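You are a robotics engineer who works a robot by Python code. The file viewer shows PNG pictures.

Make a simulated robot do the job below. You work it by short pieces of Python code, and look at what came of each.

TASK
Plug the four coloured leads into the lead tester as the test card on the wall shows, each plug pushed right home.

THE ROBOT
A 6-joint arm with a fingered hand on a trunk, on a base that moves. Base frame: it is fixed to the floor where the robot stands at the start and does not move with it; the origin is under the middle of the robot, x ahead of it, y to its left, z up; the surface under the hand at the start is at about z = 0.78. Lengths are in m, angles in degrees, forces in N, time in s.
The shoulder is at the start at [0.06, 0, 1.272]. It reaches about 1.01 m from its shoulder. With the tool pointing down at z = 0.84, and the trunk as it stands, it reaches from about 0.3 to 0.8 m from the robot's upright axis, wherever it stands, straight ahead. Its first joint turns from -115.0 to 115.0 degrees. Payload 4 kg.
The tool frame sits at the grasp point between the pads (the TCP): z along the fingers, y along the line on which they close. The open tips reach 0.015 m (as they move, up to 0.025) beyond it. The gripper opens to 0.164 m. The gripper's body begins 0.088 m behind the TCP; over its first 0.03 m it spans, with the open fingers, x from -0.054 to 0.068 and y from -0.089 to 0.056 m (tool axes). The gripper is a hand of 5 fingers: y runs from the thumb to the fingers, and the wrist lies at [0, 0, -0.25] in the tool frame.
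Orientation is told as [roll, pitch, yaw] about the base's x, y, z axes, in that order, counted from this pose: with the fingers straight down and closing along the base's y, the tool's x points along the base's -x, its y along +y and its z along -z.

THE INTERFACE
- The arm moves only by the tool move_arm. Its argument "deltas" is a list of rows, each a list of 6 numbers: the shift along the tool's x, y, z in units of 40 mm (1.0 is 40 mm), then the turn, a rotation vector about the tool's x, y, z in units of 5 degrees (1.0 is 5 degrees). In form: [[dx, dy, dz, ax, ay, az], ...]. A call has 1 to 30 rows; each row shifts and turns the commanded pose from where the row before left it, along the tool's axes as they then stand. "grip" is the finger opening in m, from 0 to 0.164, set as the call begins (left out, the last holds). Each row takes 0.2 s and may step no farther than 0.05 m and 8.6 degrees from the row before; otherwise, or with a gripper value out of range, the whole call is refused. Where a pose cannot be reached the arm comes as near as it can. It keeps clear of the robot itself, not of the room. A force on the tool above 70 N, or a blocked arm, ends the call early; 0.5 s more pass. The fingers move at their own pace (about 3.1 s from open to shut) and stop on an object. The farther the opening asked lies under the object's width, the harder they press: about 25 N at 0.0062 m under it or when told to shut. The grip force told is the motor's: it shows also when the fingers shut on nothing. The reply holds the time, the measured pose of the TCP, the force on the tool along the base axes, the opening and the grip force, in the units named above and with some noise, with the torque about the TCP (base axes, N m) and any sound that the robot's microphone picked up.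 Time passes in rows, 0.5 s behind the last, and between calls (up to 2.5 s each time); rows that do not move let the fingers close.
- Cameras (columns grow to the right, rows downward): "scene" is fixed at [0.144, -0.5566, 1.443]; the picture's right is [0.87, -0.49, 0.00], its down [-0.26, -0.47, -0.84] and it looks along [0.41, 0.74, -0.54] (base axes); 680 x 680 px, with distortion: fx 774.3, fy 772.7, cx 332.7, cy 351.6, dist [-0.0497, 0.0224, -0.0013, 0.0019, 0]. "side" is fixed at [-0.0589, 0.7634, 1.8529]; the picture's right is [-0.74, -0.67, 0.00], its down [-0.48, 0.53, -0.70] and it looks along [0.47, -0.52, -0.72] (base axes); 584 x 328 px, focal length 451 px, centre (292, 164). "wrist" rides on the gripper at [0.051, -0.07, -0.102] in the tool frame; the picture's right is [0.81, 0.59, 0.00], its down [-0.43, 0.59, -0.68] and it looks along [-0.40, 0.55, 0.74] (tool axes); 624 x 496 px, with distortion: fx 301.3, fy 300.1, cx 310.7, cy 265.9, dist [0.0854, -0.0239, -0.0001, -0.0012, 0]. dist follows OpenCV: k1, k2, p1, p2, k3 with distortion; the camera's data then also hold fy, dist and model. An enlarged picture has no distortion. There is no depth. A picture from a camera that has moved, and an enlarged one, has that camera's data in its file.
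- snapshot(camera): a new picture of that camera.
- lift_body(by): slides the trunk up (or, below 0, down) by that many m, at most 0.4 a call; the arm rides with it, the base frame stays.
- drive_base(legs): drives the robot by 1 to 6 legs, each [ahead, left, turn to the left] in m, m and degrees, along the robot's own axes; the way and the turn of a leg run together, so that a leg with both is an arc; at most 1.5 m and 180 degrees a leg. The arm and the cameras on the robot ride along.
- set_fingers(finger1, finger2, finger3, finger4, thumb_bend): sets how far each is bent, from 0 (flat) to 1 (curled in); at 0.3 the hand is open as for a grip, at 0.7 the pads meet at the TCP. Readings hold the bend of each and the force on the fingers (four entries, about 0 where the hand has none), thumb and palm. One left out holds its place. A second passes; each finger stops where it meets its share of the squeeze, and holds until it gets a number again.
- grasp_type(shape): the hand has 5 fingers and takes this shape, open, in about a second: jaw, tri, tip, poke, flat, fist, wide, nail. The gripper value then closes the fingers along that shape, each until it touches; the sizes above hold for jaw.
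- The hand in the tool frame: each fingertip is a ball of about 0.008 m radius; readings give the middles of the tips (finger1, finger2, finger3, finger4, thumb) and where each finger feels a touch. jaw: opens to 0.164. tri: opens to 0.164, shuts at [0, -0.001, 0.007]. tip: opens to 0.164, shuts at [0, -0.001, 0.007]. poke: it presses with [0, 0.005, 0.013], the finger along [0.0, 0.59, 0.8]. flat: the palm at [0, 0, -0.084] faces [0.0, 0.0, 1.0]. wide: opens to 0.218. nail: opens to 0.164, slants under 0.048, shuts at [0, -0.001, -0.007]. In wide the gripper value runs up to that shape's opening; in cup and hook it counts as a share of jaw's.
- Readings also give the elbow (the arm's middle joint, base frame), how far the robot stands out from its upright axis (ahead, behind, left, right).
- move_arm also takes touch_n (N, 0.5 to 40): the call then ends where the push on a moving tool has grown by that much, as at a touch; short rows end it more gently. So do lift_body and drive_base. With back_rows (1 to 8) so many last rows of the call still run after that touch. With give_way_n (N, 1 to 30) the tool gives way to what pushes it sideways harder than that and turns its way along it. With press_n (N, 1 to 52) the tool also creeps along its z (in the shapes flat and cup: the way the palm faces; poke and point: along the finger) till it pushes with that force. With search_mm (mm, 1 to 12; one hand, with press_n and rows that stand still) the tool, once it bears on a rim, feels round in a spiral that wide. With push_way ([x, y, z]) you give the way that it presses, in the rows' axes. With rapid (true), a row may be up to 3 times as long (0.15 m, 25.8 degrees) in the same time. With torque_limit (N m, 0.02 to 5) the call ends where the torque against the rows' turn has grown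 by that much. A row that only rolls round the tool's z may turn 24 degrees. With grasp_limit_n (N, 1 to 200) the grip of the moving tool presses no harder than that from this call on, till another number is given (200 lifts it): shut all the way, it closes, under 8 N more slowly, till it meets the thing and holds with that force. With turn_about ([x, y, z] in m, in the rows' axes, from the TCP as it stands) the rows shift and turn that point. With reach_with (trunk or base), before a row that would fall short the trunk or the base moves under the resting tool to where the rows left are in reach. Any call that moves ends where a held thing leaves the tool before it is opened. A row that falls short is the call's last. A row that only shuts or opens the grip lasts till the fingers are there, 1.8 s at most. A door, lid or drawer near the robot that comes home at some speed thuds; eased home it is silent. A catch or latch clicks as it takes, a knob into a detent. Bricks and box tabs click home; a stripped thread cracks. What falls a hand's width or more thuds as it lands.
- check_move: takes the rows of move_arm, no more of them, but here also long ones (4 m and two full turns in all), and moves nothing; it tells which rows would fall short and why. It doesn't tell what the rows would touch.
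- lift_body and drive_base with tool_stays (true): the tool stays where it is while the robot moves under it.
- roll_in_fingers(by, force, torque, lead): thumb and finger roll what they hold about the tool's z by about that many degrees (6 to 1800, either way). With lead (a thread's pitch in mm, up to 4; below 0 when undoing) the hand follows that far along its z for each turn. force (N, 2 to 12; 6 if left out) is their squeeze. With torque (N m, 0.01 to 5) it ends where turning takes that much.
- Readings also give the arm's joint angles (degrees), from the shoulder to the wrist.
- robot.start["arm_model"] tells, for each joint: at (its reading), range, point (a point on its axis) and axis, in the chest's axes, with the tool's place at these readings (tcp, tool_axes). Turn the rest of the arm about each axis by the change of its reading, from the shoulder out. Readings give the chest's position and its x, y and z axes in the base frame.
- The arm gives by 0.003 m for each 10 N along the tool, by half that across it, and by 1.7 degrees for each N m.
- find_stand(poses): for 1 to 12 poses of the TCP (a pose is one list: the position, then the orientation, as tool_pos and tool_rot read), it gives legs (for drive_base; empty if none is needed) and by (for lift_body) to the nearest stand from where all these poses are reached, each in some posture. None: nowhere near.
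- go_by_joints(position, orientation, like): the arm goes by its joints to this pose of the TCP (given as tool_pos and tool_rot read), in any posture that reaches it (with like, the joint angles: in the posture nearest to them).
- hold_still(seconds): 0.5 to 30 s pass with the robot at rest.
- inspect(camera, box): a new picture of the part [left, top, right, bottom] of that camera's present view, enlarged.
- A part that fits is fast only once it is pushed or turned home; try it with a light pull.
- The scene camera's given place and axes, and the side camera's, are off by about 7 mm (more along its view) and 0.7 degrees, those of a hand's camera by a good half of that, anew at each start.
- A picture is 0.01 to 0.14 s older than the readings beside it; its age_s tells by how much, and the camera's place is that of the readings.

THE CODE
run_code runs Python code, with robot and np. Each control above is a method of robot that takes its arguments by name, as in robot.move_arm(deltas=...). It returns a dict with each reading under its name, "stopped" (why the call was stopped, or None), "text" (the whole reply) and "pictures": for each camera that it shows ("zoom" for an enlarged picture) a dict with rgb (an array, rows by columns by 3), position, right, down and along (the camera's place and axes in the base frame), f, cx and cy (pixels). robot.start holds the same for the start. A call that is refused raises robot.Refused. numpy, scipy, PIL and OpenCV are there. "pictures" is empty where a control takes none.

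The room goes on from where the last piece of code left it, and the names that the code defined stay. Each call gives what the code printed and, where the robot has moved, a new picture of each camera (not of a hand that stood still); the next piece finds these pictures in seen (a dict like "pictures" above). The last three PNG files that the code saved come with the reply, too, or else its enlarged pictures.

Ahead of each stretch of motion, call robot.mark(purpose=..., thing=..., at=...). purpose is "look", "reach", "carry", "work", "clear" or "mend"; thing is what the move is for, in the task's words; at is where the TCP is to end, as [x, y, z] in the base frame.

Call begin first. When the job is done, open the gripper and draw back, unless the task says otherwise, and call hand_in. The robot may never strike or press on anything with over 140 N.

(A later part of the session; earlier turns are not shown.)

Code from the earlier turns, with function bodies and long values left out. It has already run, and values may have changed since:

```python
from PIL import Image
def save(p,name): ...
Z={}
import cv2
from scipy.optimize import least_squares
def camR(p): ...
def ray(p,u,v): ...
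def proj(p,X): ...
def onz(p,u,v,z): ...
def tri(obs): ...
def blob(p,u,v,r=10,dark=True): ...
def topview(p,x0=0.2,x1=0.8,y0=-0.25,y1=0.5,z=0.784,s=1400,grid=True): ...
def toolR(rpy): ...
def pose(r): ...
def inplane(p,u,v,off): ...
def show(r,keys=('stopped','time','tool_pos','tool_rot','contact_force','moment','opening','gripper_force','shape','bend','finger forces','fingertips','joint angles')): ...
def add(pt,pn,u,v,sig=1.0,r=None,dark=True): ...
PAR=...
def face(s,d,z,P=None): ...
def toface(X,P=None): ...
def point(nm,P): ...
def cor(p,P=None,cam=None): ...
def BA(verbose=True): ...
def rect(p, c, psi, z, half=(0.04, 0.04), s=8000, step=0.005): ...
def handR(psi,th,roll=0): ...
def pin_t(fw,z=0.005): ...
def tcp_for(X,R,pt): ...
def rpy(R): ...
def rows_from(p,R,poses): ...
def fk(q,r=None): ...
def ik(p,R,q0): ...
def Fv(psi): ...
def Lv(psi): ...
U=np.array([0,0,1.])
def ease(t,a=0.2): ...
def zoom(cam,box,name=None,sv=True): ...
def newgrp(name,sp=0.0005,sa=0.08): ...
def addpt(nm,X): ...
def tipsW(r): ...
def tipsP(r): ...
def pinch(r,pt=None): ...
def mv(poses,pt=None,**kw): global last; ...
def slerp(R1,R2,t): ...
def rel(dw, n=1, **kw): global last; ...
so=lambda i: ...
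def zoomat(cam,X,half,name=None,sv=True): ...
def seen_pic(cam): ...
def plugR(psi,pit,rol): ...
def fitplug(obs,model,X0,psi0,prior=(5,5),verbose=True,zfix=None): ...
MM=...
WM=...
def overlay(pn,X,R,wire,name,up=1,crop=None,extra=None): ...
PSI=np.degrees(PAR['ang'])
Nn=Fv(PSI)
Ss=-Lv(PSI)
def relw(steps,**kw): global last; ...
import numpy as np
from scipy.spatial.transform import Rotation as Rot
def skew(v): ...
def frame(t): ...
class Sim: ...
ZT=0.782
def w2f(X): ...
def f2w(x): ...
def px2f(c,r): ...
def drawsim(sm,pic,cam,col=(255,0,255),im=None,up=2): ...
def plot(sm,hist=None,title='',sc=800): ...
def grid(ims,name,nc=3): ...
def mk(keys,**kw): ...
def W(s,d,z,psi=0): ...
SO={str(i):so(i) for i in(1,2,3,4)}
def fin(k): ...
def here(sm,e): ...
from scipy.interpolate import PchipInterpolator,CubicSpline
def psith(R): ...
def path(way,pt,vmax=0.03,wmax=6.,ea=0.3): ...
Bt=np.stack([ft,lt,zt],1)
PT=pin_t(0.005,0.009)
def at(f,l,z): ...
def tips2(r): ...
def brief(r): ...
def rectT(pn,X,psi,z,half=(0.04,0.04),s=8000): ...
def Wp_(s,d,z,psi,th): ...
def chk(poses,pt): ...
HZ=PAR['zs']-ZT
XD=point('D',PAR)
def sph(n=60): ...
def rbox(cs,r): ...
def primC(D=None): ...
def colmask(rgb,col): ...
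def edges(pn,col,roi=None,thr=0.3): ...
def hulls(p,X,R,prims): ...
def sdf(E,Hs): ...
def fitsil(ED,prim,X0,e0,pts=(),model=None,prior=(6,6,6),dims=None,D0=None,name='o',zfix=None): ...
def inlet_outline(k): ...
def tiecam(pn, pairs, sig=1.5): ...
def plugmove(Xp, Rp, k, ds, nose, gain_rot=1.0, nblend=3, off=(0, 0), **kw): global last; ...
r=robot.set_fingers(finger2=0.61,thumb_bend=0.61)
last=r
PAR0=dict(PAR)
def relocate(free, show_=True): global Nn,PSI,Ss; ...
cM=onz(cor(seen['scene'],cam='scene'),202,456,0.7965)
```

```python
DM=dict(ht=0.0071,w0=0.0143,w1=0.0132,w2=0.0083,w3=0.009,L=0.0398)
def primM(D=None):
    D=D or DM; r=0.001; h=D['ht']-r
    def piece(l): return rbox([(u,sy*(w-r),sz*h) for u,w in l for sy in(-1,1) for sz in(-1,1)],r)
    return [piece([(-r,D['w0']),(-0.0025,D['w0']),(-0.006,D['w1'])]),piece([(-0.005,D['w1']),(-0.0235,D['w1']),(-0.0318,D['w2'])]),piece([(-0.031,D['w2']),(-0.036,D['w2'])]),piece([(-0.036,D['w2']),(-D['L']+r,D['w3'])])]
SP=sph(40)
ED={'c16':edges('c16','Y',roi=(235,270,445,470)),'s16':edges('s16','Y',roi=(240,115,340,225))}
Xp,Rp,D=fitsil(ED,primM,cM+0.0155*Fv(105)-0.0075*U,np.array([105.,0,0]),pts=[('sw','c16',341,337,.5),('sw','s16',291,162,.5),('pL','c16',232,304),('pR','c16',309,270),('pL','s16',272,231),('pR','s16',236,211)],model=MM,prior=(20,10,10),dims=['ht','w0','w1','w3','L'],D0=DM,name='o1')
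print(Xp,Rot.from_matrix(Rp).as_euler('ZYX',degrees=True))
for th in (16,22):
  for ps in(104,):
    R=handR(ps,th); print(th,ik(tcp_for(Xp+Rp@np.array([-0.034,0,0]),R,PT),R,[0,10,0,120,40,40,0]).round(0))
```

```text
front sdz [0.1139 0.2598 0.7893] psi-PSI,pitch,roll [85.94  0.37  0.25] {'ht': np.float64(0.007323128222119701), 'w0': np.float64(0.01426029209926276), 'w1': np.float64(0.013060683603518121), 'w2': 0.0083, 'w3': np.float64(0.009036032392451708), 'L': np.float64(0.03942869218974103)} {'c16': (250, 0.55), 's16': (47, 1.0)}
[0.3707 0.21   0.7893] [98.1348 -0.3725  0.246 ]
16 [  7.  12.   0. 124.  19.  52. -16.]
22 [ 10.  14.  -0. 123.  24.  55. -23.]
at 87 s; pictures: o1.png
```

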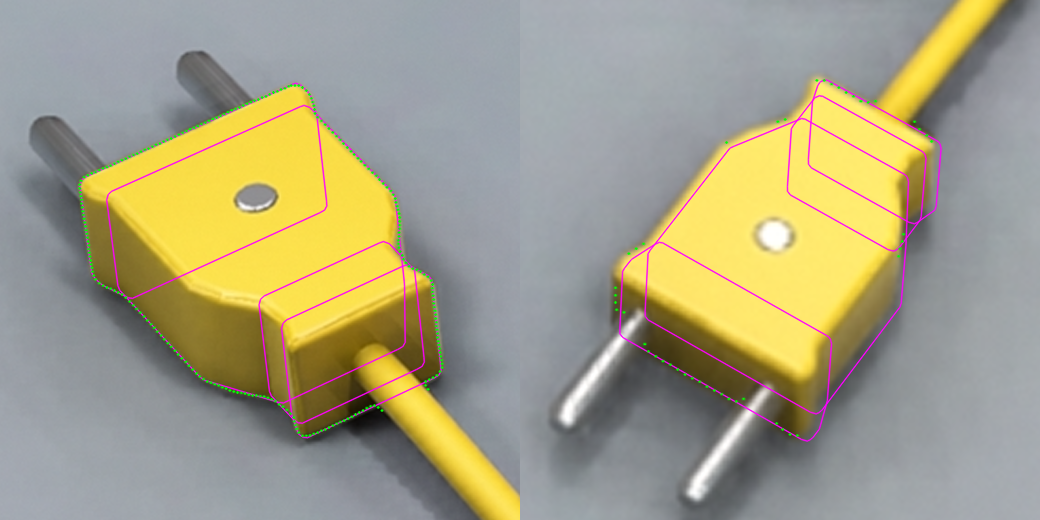

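```python
DM.update(D)
PT=pin_t(0.003,0.0055)
psiP=98.1; XG=Xp-0.0335*Fv(psiP)+0.002*Lv(psiP); XG[2]=0.7918
X0=pinch(last); f0=toface(X0); a0=psith(pose(last)[1]); fg=toface(XG)
way=[(face(f0[0],f0[1]+0.01,f0[2]+0.03),a0[0]+1,21.5),(face(0.38,0.11,0.895),30,20),(face(0.22,0.23,0.875),78,18),(XG+0.03*U,psiP,18)]
poses=path(way,PT,vmax=0.035,wmax=7); print(len(poses))
robot.mark(purpose='reach',thing='yellow lead, mains plug',at=[float(x) for x in tcp_for(XG,handR(psiP,18),PT)])
if chk(poses,PT): r=mv(poses); brief(r)
zoom('wrist',[230,80,430,239],'w17')
Image.fromarray(rectT('w17',XG,psiP,0.796,half=(0.06,0.04),s=6000)).save('r1.png')
zoomat('scene',point('D',PAR)-0.015*Nn,56,'c17')
```

```text
20
every row is in reach | joints min [  8.   7.  -0.  77.  14.  46. -12.] max [ 23.  38.   0. 125.  21.  60.  67.]
stopped None | pinch [0.3714 0.1794 0.8212] want [0.3734 0.1766 0.8218] | psi,th,roll [97.92 17.87 -0.09] | F [0.6, -0.1, 0.7] None ff [0.0, 0.0, 0.1, 0.0, 0.0, 0.1] t 91.0
    ["joints allow a turn about the tool's z of: [180.0, -160.0]"]
stopped None | sdz [0.144  0.2656 0.8212] | psi,th,roll [97.92 17.87 -0.09] | F [0.6, -0.1, 0.7] None M [0.0, -0.04, 0.02] ff [0.0, 0.0, 0.1, 0.0, 0.0, 0.1] bend [1.0, 0.61, 0.75, 0.75, 0.62] t 91.0
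    thumb,f2 [ 0.0081 -0.0225  0.0054  0.0092  0.0244  0.0075] z [0.8228 0.8212]
at 91 s; pictures: scene, wrist, side, w17.png, r1.png, c17.png
```

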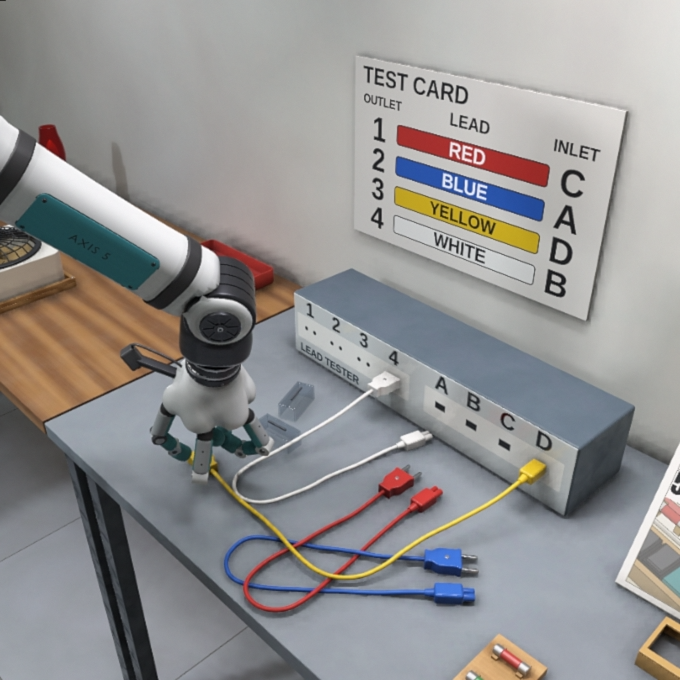

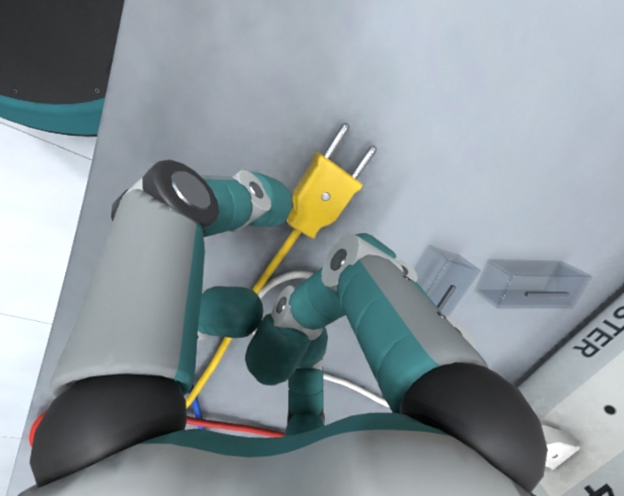

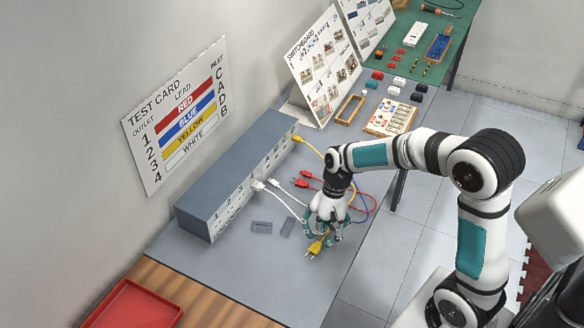

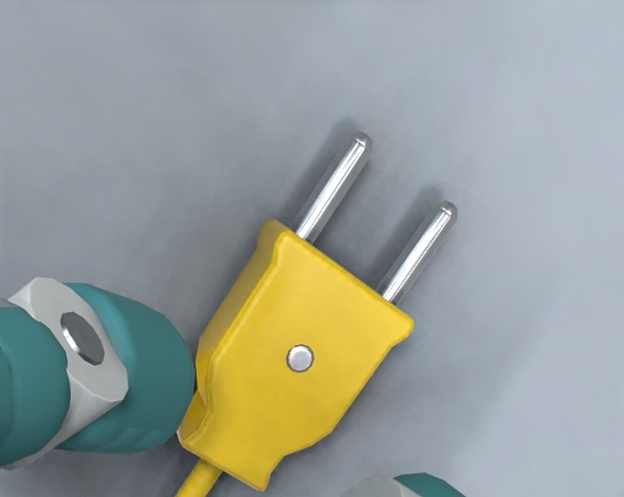

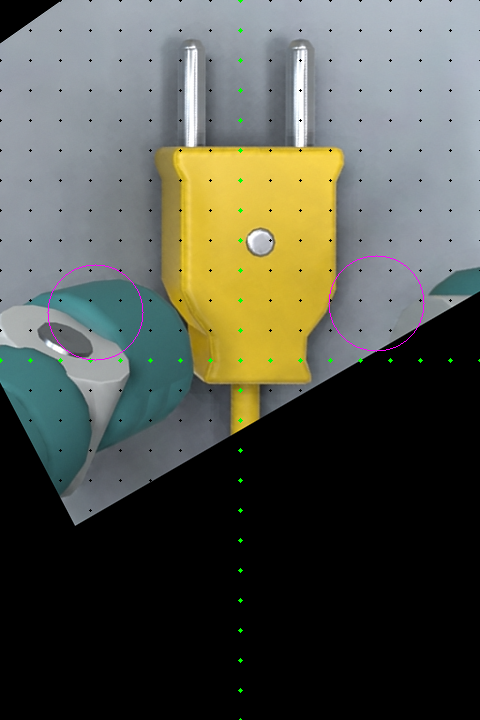

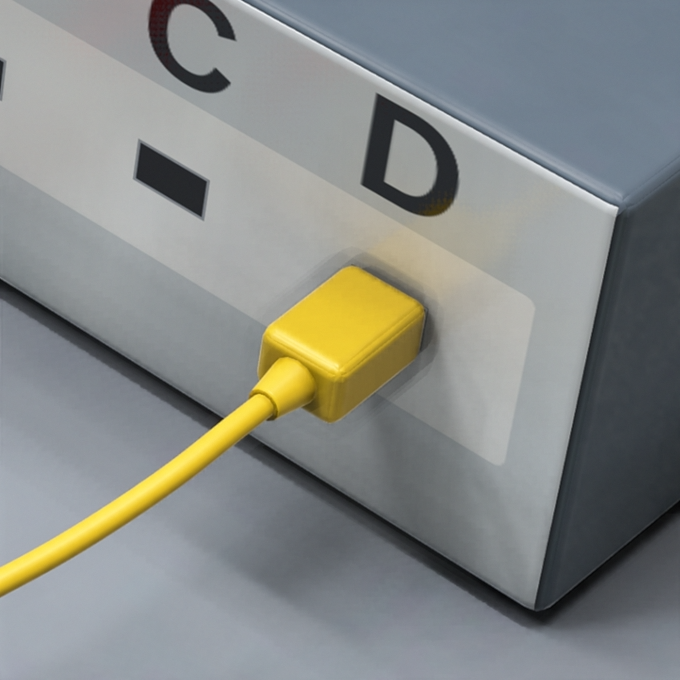

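```python
XG=XG+0.0015*Fv(psiP)-0.0015*Lv(psiP)
r=mv(path([(XG+0.012*U,psiP,18),(XG,psiP,18)],PT,vmax=0.008),touch_n=3); brief(r)
if not r['stopped']:
    r=robot.set_fingers(finger2=0.8,thumb_bend=0.8); last=r; brief(r)
zoom('wrist',[260,100,460,259],'w18'); zoomat('side',pinch(last)+0.02*Fv(psiP),48,'s18')
```

```text
stopped None | pinch [0.3748 0.177  0.7919] want [0.3747 0.1783 0.7918] | psi,th,roll [98.31 17.87  0.21] | F [-0.1, 0.7, -0.1] None ff [0.0, 0.1, 0.0, 0.0, 0.0, 0.0] t 92.7
    ["joints allow a turn about the tool's z of: [180.0, -150.0]"]
stopped None | sdz [0.147  0.2627 0.7919] | psi,th,roll [98.31 17.87  0.21] | F [-0.1, 0.7, -0.1] None M [0.01, 0.01, 0.02] ff [0.0, 0.1, 0.0, 0.0, 0.0, 0.0] bend [1.0, 0.61, 0.75, 0.75, 0.62] t 92.7
    thumb,f2 [ 0.0081 -0.0225  0.0054  0.0092  0.0244  0.0075] z [0.7936 0.7918]
stopped None | sdz [0.1473 0.2627 0.7923] | psi,th,roll [98.31 17.87  0.21] | F [0.0, -1.0, 0.9] [0.02, -0.03, -0.01] M [-0.01, -0.01, 0.02] ff [0.1, 10.6, 0.1, 0.0, 10.9, 0.0] bend [1.0, 0.64, 0.75, 0.75, 0.69] t 93.9
    ['touch: [-, [0.0085, 0.0124, 0.0063], -, -, [0.0027, -0.0041, 0.0064]]']
    thumb,f2 [ 0.0026 -0.009   0.0052  0.0036  0.0199  0.0066] z [0.7925 0.7914]
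at 94 s; pictures: scene, wrist, side, w18.png, s18.png
```

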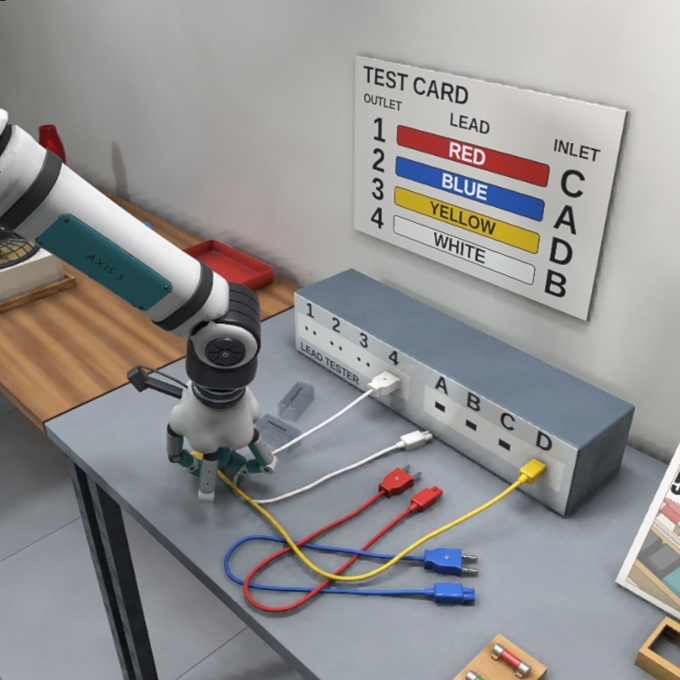

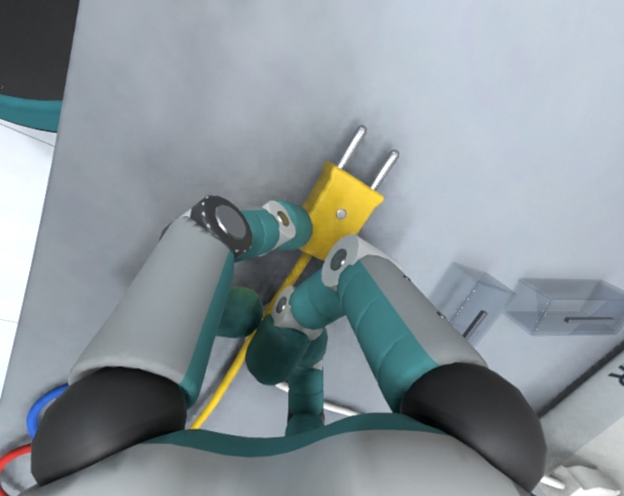

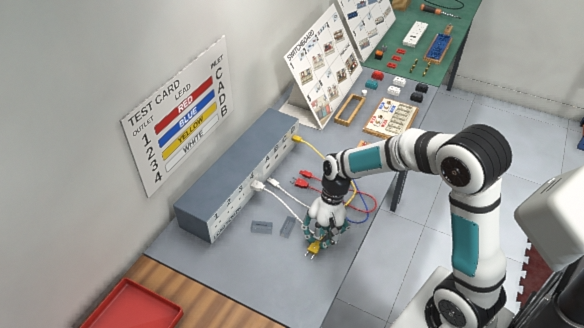

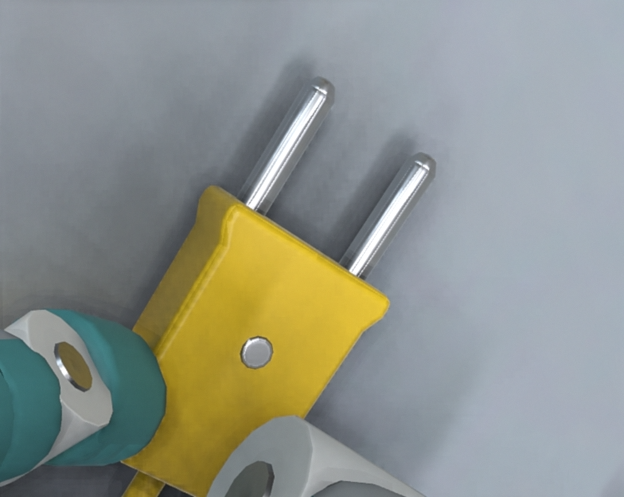

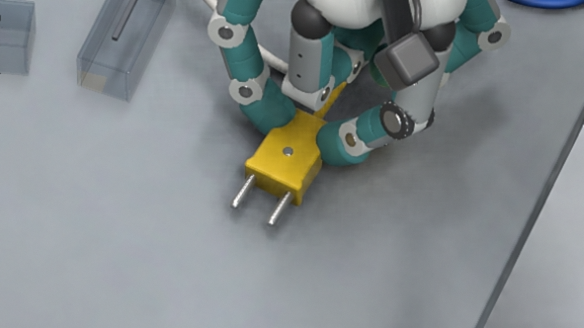

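```python
Xp,Rp=fitplug([('sw','w18',256,352),('pL','w18',320,91),('pR','w18',422,166),('sw','s18',288,151),('pL','s18',274,221),('pR','s18',237,203)],MM,Xp,98,prior=(2,2))
p_,R_=pose(last); PF=R_.T@(Xp-p_); PFR=R_.T@Rp; print(PF@Bt); f0=toface(Xp); dpsi=psith(R_)[0]-np.degrees(np.arctan2(Rp[1,0],Rp[0,0])); print(dpsi)
way=[Wp_(f0[0],f0[1],0.05,84,18),Wp_(0.115,0.215,0.105,66,18),Wp_(0.14,0.12,0.115,22,18),Wp_(SO['3'],0.055,0.08,2+dpsi,18),Wp_(SO['3'],0.029,HZ+0.001,dpsi,18)]
poses=path(way,PF,vmax=0.024,wmax=6.5); print(len(poses))
robot.mark(purpose='carry',thing='yellow lead, mains plug to outlet 3',at=[float(x) for x in tcp_for(face(SO['3'],0.0,PAR['zs']),handR(PSI,18),PF)])
if chk(poses,PF): r=mv(poses,PF); brief(r)
def look3(k,tag):
    X=face(SO[k],0.02,PAR['zs'])
    zoom('wrist',[280,85,470,236],'w'+tag); zoomat('scene',X,56,'c'+tag); zoomat('side',X,48,'s'+tag)
look3('3','19')
```

```text
front centre [0.3721 0.2104 0.792 ] sdz [0.1138 0.2584 0.792 ] psi,pitch,roll [101.2  -0.    2. ] sd [0.27 0.12 0.64 0.55 1.29 1.31] 
 res [-0.4  1.4 -0.9 -1.3  0.6  0.4  0.4 -0.1 -1.7  0.7 -1.4  0.7 -0.   1. ]
[0.035  0.0021 0.0161]
-2.8861516524432034
25
every row is in reach | joints min [ -6.   2.  -0. 104.   2.  37. -14.] max [  8.  21.   0. 125.  22.  59. 103.]
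stopped None | pinch [0.6046 0.2189 0.8397] want [0.6046 0.2204 0.8379] | psi,th,roll [ 9.51 18.06  0.15] | F [-0.2, -0.1, -0.2] None ff [0.0, 10.7, 0.0, 0.0, 10.5, 0.0] t 99.8
    ['touch: [-, [0.0091, 0.0135, 0.0064], -, -, [0.0032, -0.0057, 0.0061]]', "joints allow a turn about the tool's z of: [70.0, -270.0]"]
stopped None | sdz [0.151  0.0629 0.8399] | psi,th,roll [ 9.51 18.06  0.15] | F [-0.2, -0.1, -0.2] None M [0.01, -0.04, 0.01] ff [0.0, 10.7, 0.0, 0.0, 10.5, 0.0] bend [1.0, 0.64, 0.75, 0.75, 0.69] t 99.8
    ['touch: [-, [0.0091, 0.0135, 0.0064], -, -, [0.0032, -0.0057, 0.0061]]']
    thumb,f2 [ 0.0026 -0.009   0.0052  0.0036  0.0199  0.0066] z [0.8401 0.839 ]
at 100 s; pictures: scene, wrist, side, w19.png, c19.png, s19.png
```

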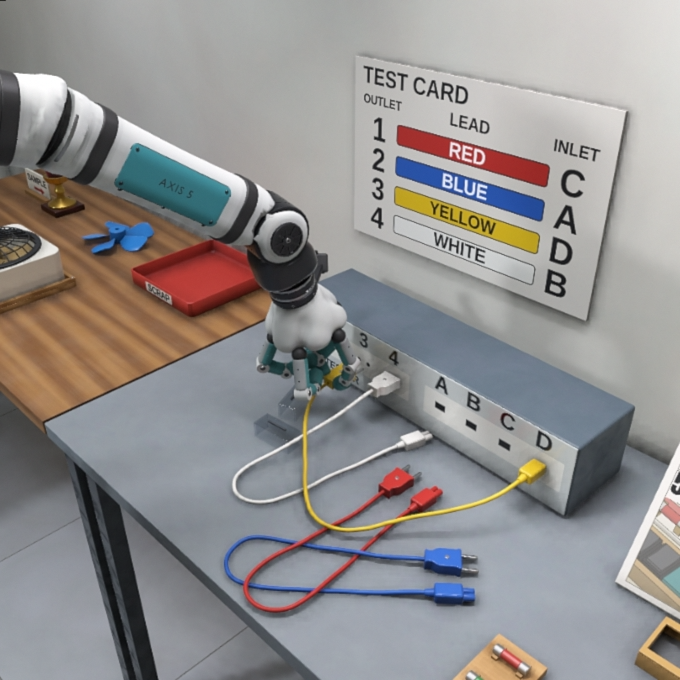

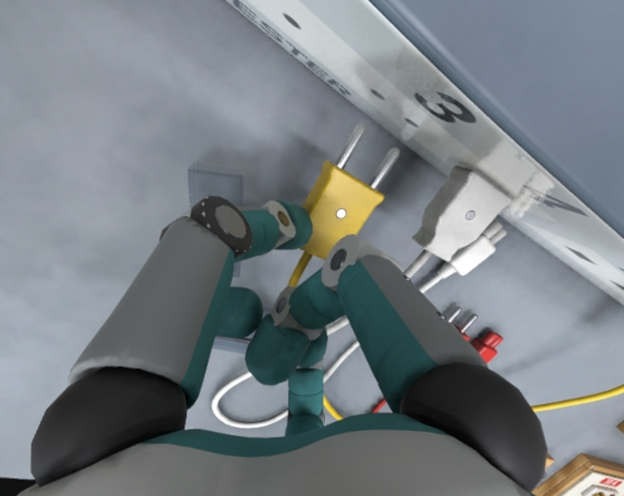

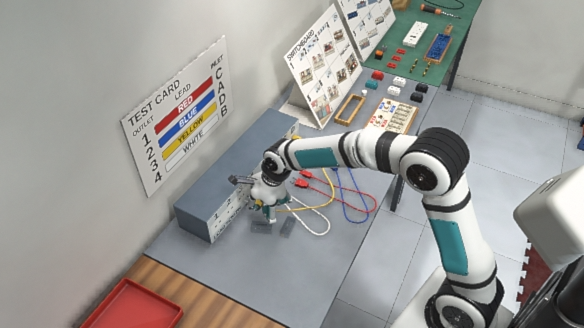

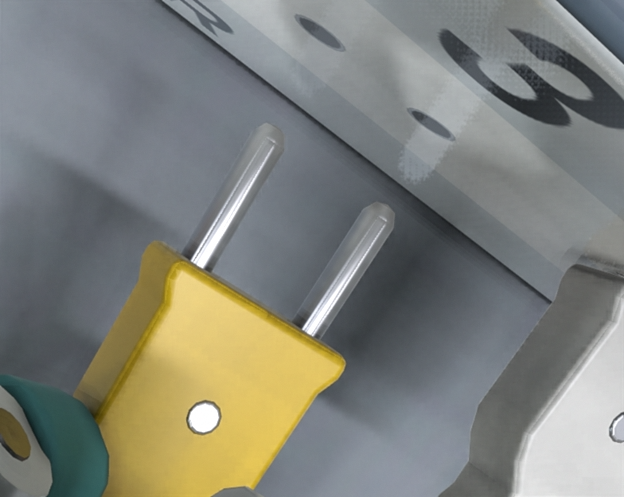

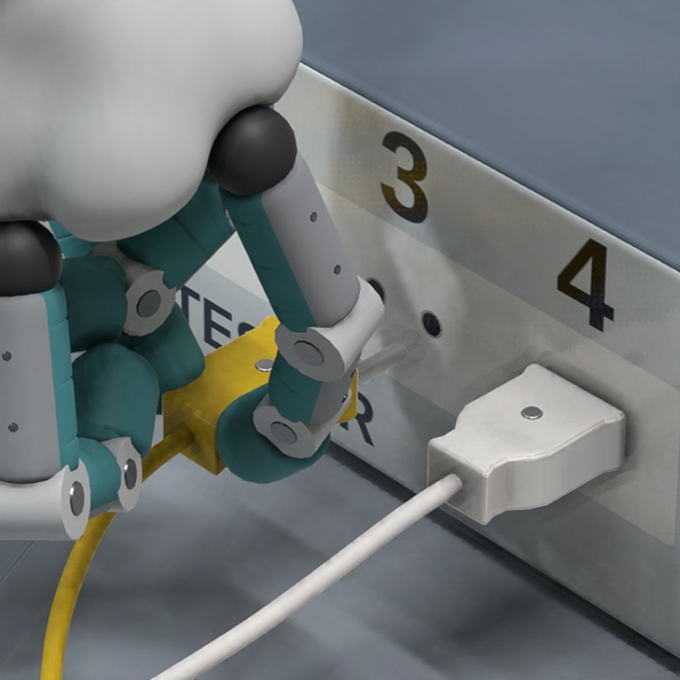

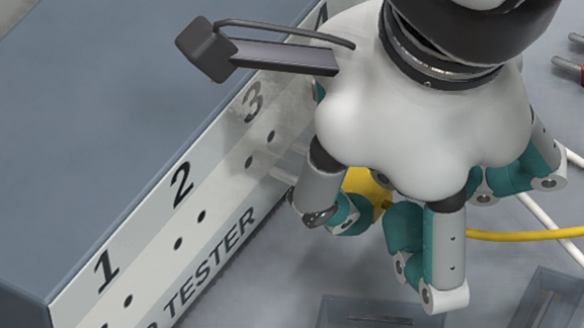

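```python
tiecam('w19',[(point('h4',PAR),(319,32)),(point('h5',PAR),(431,124))])
p_,R_=pose(last)
ED={'w19':edges('w19','Y',roi=(60,230,360,490)),'c19':edges('c19','Y',roi=(165,310,365,480)),'s19':edges('s19','Y',roi=(335,160,400,235))}
Xp,Rp,_=fitsil(ED,primM,p_+R_@PF,np.array([PSI,0,0]),pts=[('sw','w19',204,417,.4),('sw','c19',265,365,1),('pL','w19',266,141,.5),('pR','w19',377,220,.5),('pL','s19',275,173,1)],model=MM,name='o1')
for n in('pL','pR'): print(n,toface(Xp+Rp@np.array(MM[n])))
print('want',SO['3']-0.0095,SO['3']+0.0095,PAR['zs'])
overlay('c19',Xp,Rp,WM,'o2',4,(300,270,470,420),extra=np.array([point('h4',PAR),point('h5',PAR)]))
```

```text
tie w19 [0.15 0.59 0.44] [ 0.06 -0.   -0.01] res [ 0.3  0.6 -0.3 -0.4]
front sdz [0.1554 0.03   0.8355] psi-PSI,pitch,roll [ 1.57  0.42 -1.12]  {'w19': (240, 0.66), 'c19': (90, 0.8), 's19': (4, 0.11)}
pL [0.1455 0.0131 0.8354]
pR [0.1644 0.0126 0.8358]
want 0.1436598742298683 0.16265987422986833 0.8369046812312178
at 100 s; pictures: o1.png, o2.png
```

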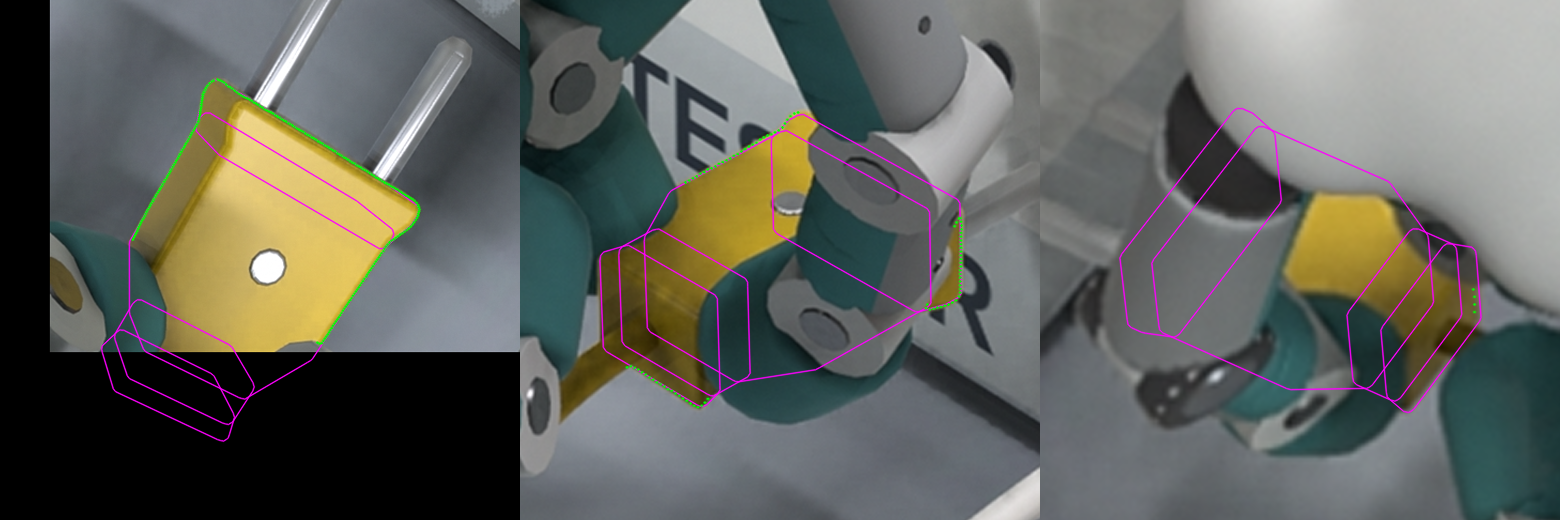

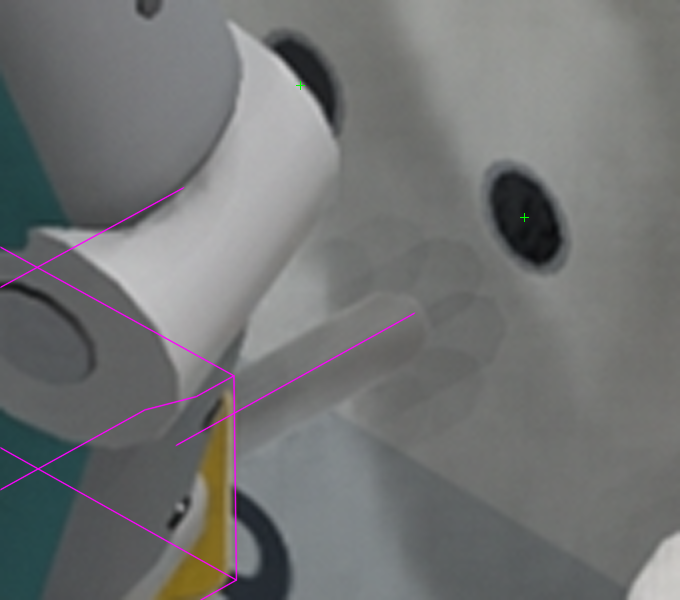

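```python
PF=R_.T@(Xp-p_); PFR=R_.T@Rp
def frontnow(): p,R=pose(last); return toface(p+R@PF)
robot.mark(purpose='work',thing='yellow lead, mains plug into outlet 3',at=[float(x) for x in pose(last)[0]+0.03*Nn])
r=plugmove(Xp,Rp,'3',[0.0285,0.026,0.0235,0.0215]+list(np.arange(0.020,0.001,-0.002)),0.0193,gain_rot=0.8,touch_n=8)
if frontnow()[1]<0.011:
    F0=-np.array(r['contact_force'])@Nn; n=int((frontnow()[1]+0.012-0.0004*F0)/0.0015)
    r=relw([0.0015*Nn]*n,touch_n=float(20-F0)); print(n,frontnow())
look3('3','20')
```

```text
stopped stopped in row 14: the force on the tool changed by as much as was asked; the commanded pose now lies on the row's line, as far along as the tool got | sdz [0.1476 0.0375 0.8413] | psi,th,roll [ 7.84 17.74  1.07] | F [-3.3, 0.5, 0.5] None M [-0.07, -0.01, 0.01] ff [0.0, 11.6, 0.0, 0.0, 12.7, 0.0] bend [1.0, 0.64, 0.75, 0.75, 0.69] t 103.4
    ['touch: [-, [0.0098, 0.0132, 0.0083], -, -, [0.0033, -0.005, 0.0054]]']
    thumb,f2 [ 0.0027 -0.0069  0.0043  0.0036  0.0199  0.0066] z [0.8424 0.8401]
    front if no slip [0.153  0.0048 0.8366]
stopped stopped in row 10: the force on the tool changed by as much as was asked; the commanded pose now lies on the row's line, as far along as the tool got | sdz [0.1477 0.0322 0.8413] | psi,th,roll [ 8.24 16.99  1.02] | F [-8.8, 0.8, 1.6] None M [-0.03, 0.02, 0.05] ff [0.0, 12.2, 0.1, 0.0, 16.5, 0.0] bend [1.0, 0.64, 0.75, 0.75, 0.69] t 106.2
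    ['touch: [-, [0.0085, 0.0141, 0.0089], -, -, [0.003, -0.0056, 0.0068]]', 'heard: snap']
    thumb,f2 [ 0.0027 -0.0077  0.0046  0.0031  0.0214  0.0058] z [0.8422 0.8407]
10 [ 0.1528 -0.0006  0.8362]
at 106 s; pictures: scene, wrist, side, w20.png, c20.png, s20.png
```

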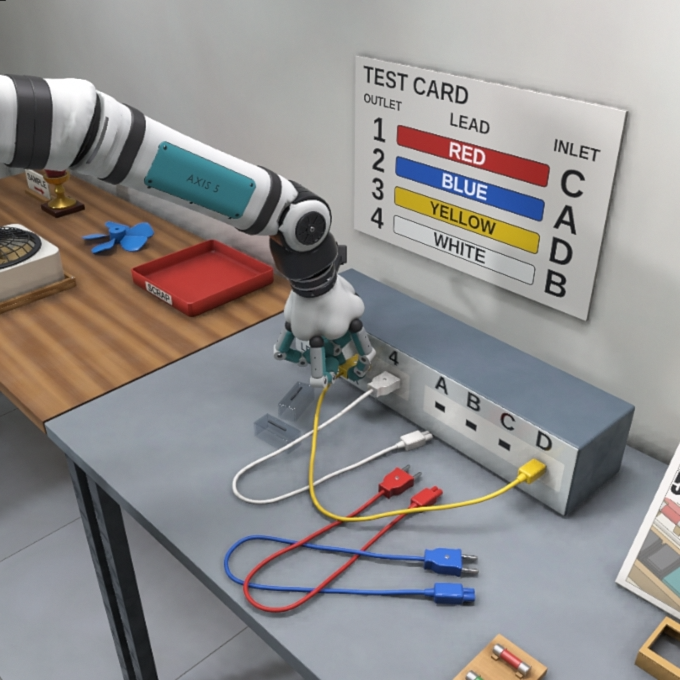

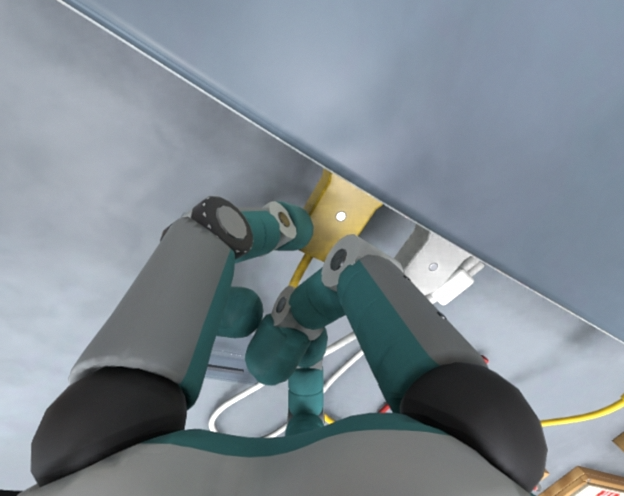

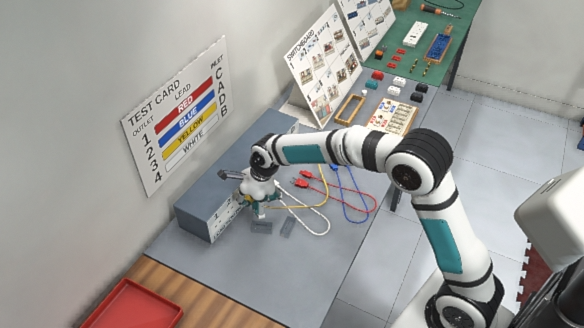

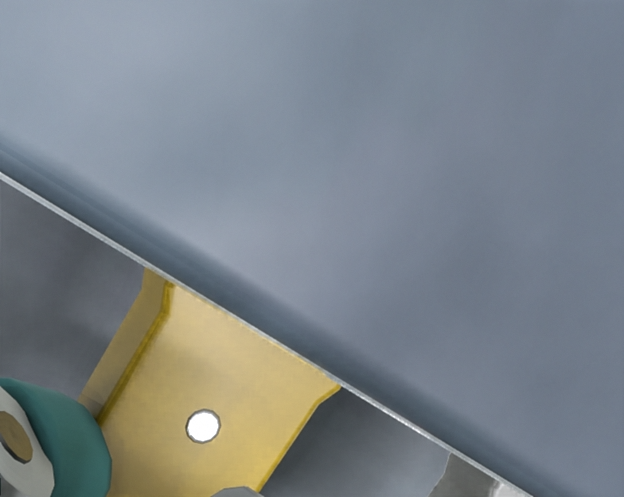

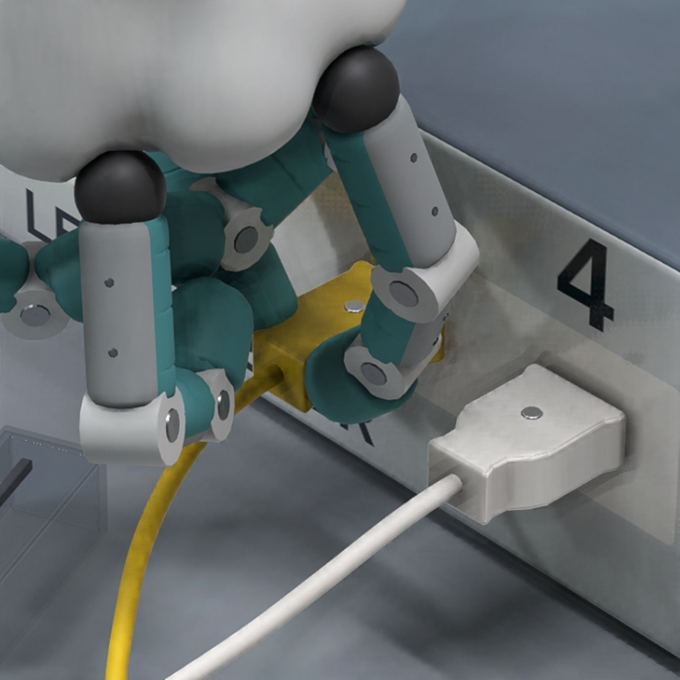

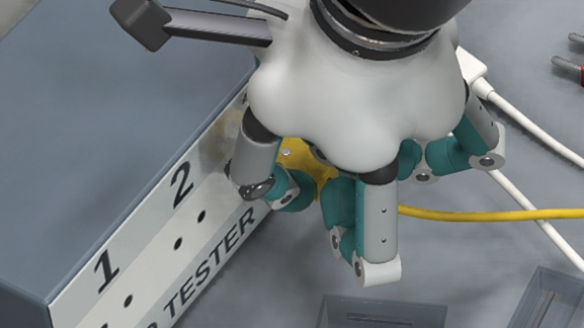

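```python
r=relw([-0.003*Nn]*2+[0*Nn]); print(frontnow())
robot.mark(purpose='clear',thing='yellow lead, mains plug',at=[float(x) for x in pose(last)[0]+0.04*U-0.02*Nn])
r=robot.set_fingers(finger2=0.615,thumb_bend=0.64); last=r; brief(r)
cR=face(0.366,0.095,0.79)
zoomat('scene',cR,56,'c21'); zoomat('side',cR,48,'s21')
ED={'c21':edges('c21','R'),'s21':edges('s21','R')}
Xp,Rp,_=fitsil(ED,primC,face(0.366,0.081,0.789),np.array([13.,0,0]),prior=(10,2,2),name='o1',zfix=0.789)
print(Xp,Rot.from_matrix(Rp).as_euler('ZYX',degrees=True))
```

```text
stopped None | sdz [0.1481 0.0328 0.8411] | psi,th,roll [ 8.24 17.74  1.07] | F [3.5, 3.6, 0.4] None M [0.02, 0.02, -0.03] ff [0.1, 9.2, 0.0, 0.0, 11.3, 0.0] bend [1.0, 0.65, 0.75, 0.75, 0.69] t 106.8
    ['touch: [-, [0.0102, 0.012, 0.0069], -, -, [0.0022, -0.0035, 0.0049]]']
    thumb,f2 [ 0.0022 -0.0083  0.005   0.0051  0.0194  0.0051] z [0.8415 0.8417]
[0.1532 0.     0.8364]
stopped None | sdz [0.1495 0.0354 0.8397] | psi,th,roll [ 8.27 17.77  1.16] | F [-0.5, 0.1, 0.1] [0.99, 1.2, 0.37] M [-0.01, 0.0, -0.01] ff [0.0, 0.1, 0.0, 0.0, 0.1, 0.0] bend [1.0, 0.6, 0.75, 0.75, 0.64] t 107.7
    thumb,f2 [ 0.0062 -0.0185  0.0049  0.0081  0.0267  0.0062] z [0.8416 0.84  ]
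front sdz [0.3681 0.0891 0.7883] psi-PSI,pitch,roll [ 1.82 -2.53 -1.22]  {'c21': (209, 0.94), 's21': (81, 0.82)}
[ 0.5913 -0.0024  0.7883] [14.0125  2.5271 -1.2249]
at 108 s; pictures: scene, wrist, side, c21.png, s21.png, o1.png
```

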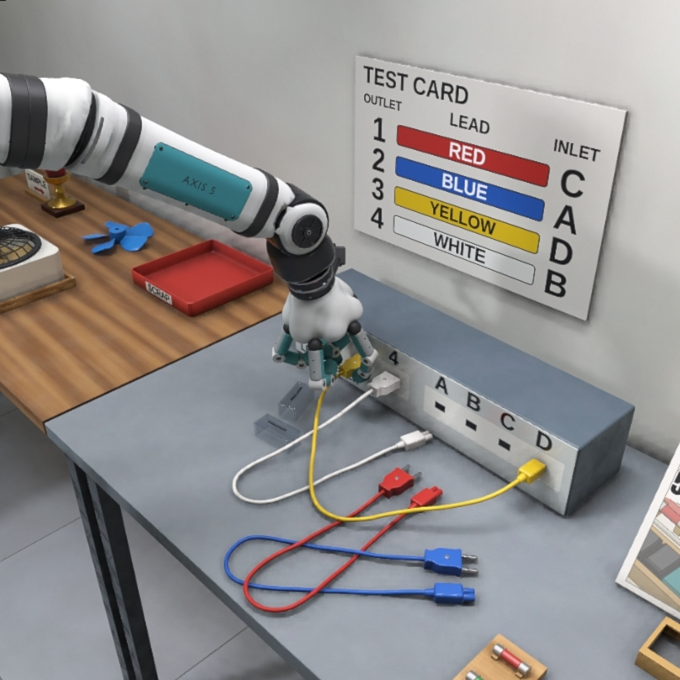

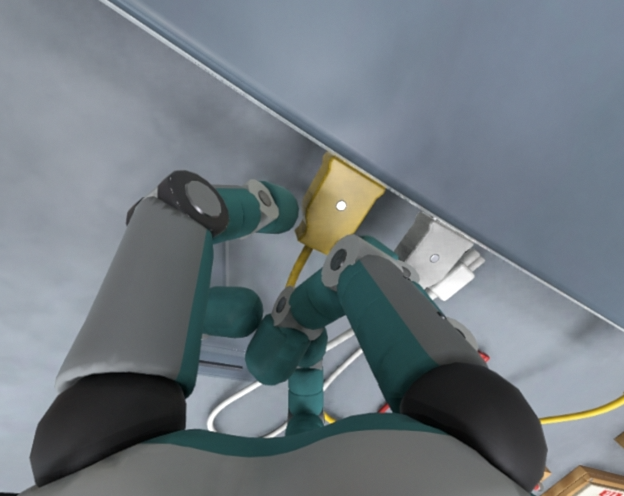

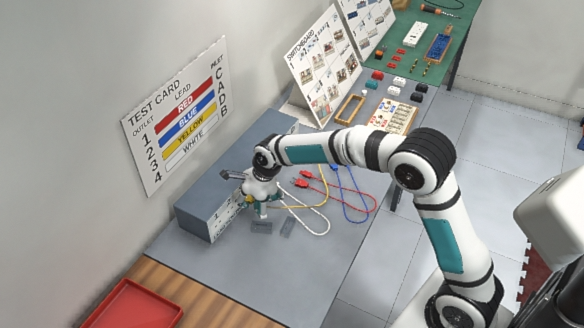

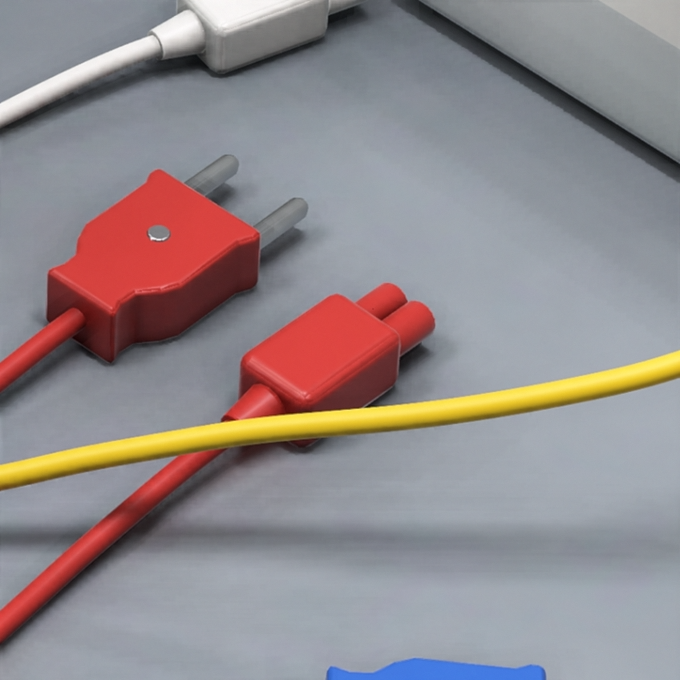

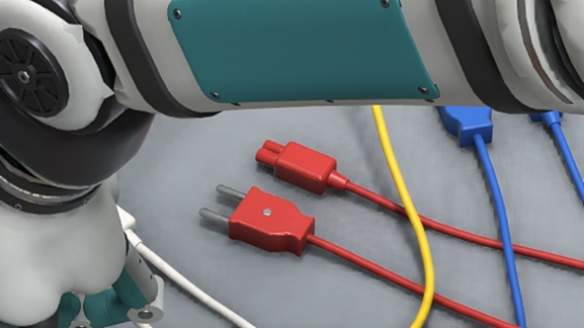

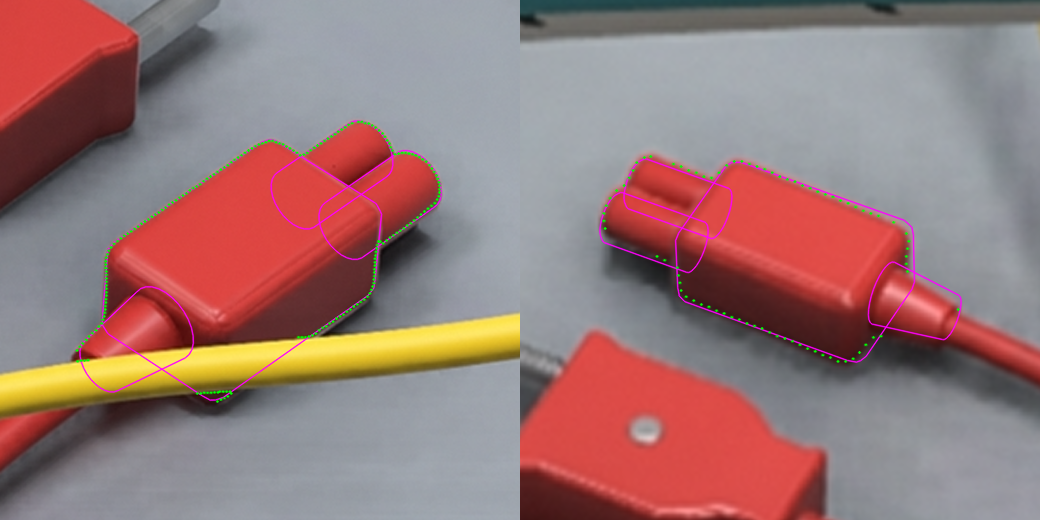

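```python
def cord3d(col,z=(0.78,0.9),thr=0.35,pics=None,tol=0.0012):
    from scipy.ndimage import distance_transform_edt as edt, maximum_filter
    out=[]
    for cam in('scene','side'):
        p=(pics or seen)[cam]; up=3; m=cv2.resize(colmask(p['rgb'],col),None,fx=up,fy=up,interpolation=cv2.INTER_CUBIC)>thr
        d=edt(m); ys,xs=np.where((d>=maximum_filter(d,3)-0.3)&(d>1.2)&(d<(9 if cam=='scene' else 5))); c=cor(p,cam=cam)
        out.append((np.array(c['position']),np.array([ray(c,(x+0.5)/up-0.5,(y+0.5)/up-0.5)[1] for x,y in list(zip(xs,ys))[::(3 if cam=='scene' else 1)]])))
    (o1,D1),(o2,D2)=out; res=[]
    for d in D1:
        b=D2@d; w=o1-o2; den=1-b*b; t=(b*(D2@w)-d@w)/den; s_=(D2@w-b*(d@w))/den; X1=o1+t[:,None]*d; X2=o2+s_[:,None]*D2; e=np.linalg.norm(X1-X2,axis=1)+1.0*((X1[:,2]<z[0])|(X1[:,2]>z[1]))
        i=e.argmin()
        if e[i]<tol: res.append(toface(X1[i])-[0,0,ZT])
    return np.array(res)
Yc=cord3d('Y'); Yc=Yc[(Yc[:,0]>0.15)&(Yc[:,0]<0.46)&(Yc[:,1]>0.04)]
for s_ in np.arange(0.18,0.46,0.02):
    k=np.abs(Yc[:,0]-s_)<0.005
    if k.any(): print(round(s_,2),np.median(Yc[k],0))
```

```text
0.28 [0.2837 0.2013 0.1085]
0.32 [0.3232 0.1987 0.0058]
0.36 [0.3578 0.1698 0.0164]
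at 108 s; pictures: none, as the robot has not moved
```

```python
def curve3d(pa,A,pb,B):
    B=np.array(B,float); t=np.r_[0,np.cumsum(np.linalg.norm(np.diff(B,axis=0),axis=1))]; Bf=CubicSpline(t,B)(np.linspace(0,t[-1],200)); ca,cb=cor(Z[pa]),cor(Z[pb])
    for q in A:
        R_=[tri([(ca,*q),(cb,*b)]) for b in Bf]; i=int(np.argmin([x[1][0] for x in R_])); print(toface(R_[i][0])-[0,0,ZT],R_[i][1][0])
curve3d('c21',[(0,477),(150,446),(300,427),(450,411),(600,384)],'s21',[(377,106),(390,160),(410,210),(425,250),(430,290),(418,327)])
```

```text
[0.3535 0.1778 0.015 ] 0.1
[0.372  0.1561 0.0224] 0.0
[0.392  0.1362 0.0289] 0.1
[0.4102 0.1201 0.0311] 4.9
[0.423  0.1057 0.027 ] 17.3
at 108 s; pictures: none, as the robot has not moved
```

```python
THC=23.
psiP=14.0; XG=Xp-0.0225*Fv(psiP)+0.003*Lv(psiP); XG[2]=0.7918
X0=pinch(last); f0=toface(X0); a0=psith(pose(last)[1]); fg=toface(XG)
way=[(face(f0[0],f0[1]+0.006,f0[2]+0.03),a0[0],18),(face(0.23,0.07,0.888),11,20),(face(0.335,0.10,0.865),14,THC),(XG+0.033*U,psiP,THC)]
poses=path(way,PT,vmax=0.03); print(len(poses))
robot.mark(purpose='reach',thing='red lead, connector',at=[float(x) for x in tcp_for(XG,handR(psiP,THC),PT)])
if chk(poses,PT): r=mv(poses); brief(r)
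zoom('wrist',[220,90,420,249],'w22')
Image.fromarray(rectT('w22',XG,psiP,0.795,half=(0.045,0.045),s=7000)).save('r1.png')
zoomat('scene',face(0.18,0.02,0.837),56,'c22')
```

```text
14
every row is in reach | joints min [-6. 17. -0. 98.  1. 36. 57.] max [ 21.  24.   0. 103.  22.  43. 105.]
stopped None | pinch [ 0.5676 -0.0059  0.8253] want [ 0.5687 -0.0049  0.8248] | psi,th,roll [13.71 22.96 -0.06] | F [-0.1, -1.0, 0.4] None ff [0.0, 0.0, 0.0, 0.0, 0.1, 0.0] t 111.4
    ["joints allow a turn about the tool's z of: [110.0, -230.0]"]
stopped None | sdz [0.3666 0.113  0.8253] | psi,th,roll [13.71 22.96 -0.06] | F [-0.1, -1.0, 0.4] None M [-0.01, 0.0, 0.04] ff [0.0, 0.0, 0.0, 0.0, 0.1, 0.0] bend [1.0, 0.61, 0.75, 0.75, 0.65] t 111.4
    thumb,f2 [ 0.0052 -0.0174  0.0051  0.0095  0.0249  0.0061] z [0.8265 0.8273]
at 111 s; pictures: scene, wrist, side, w22.png, r1.png, c22.png
```

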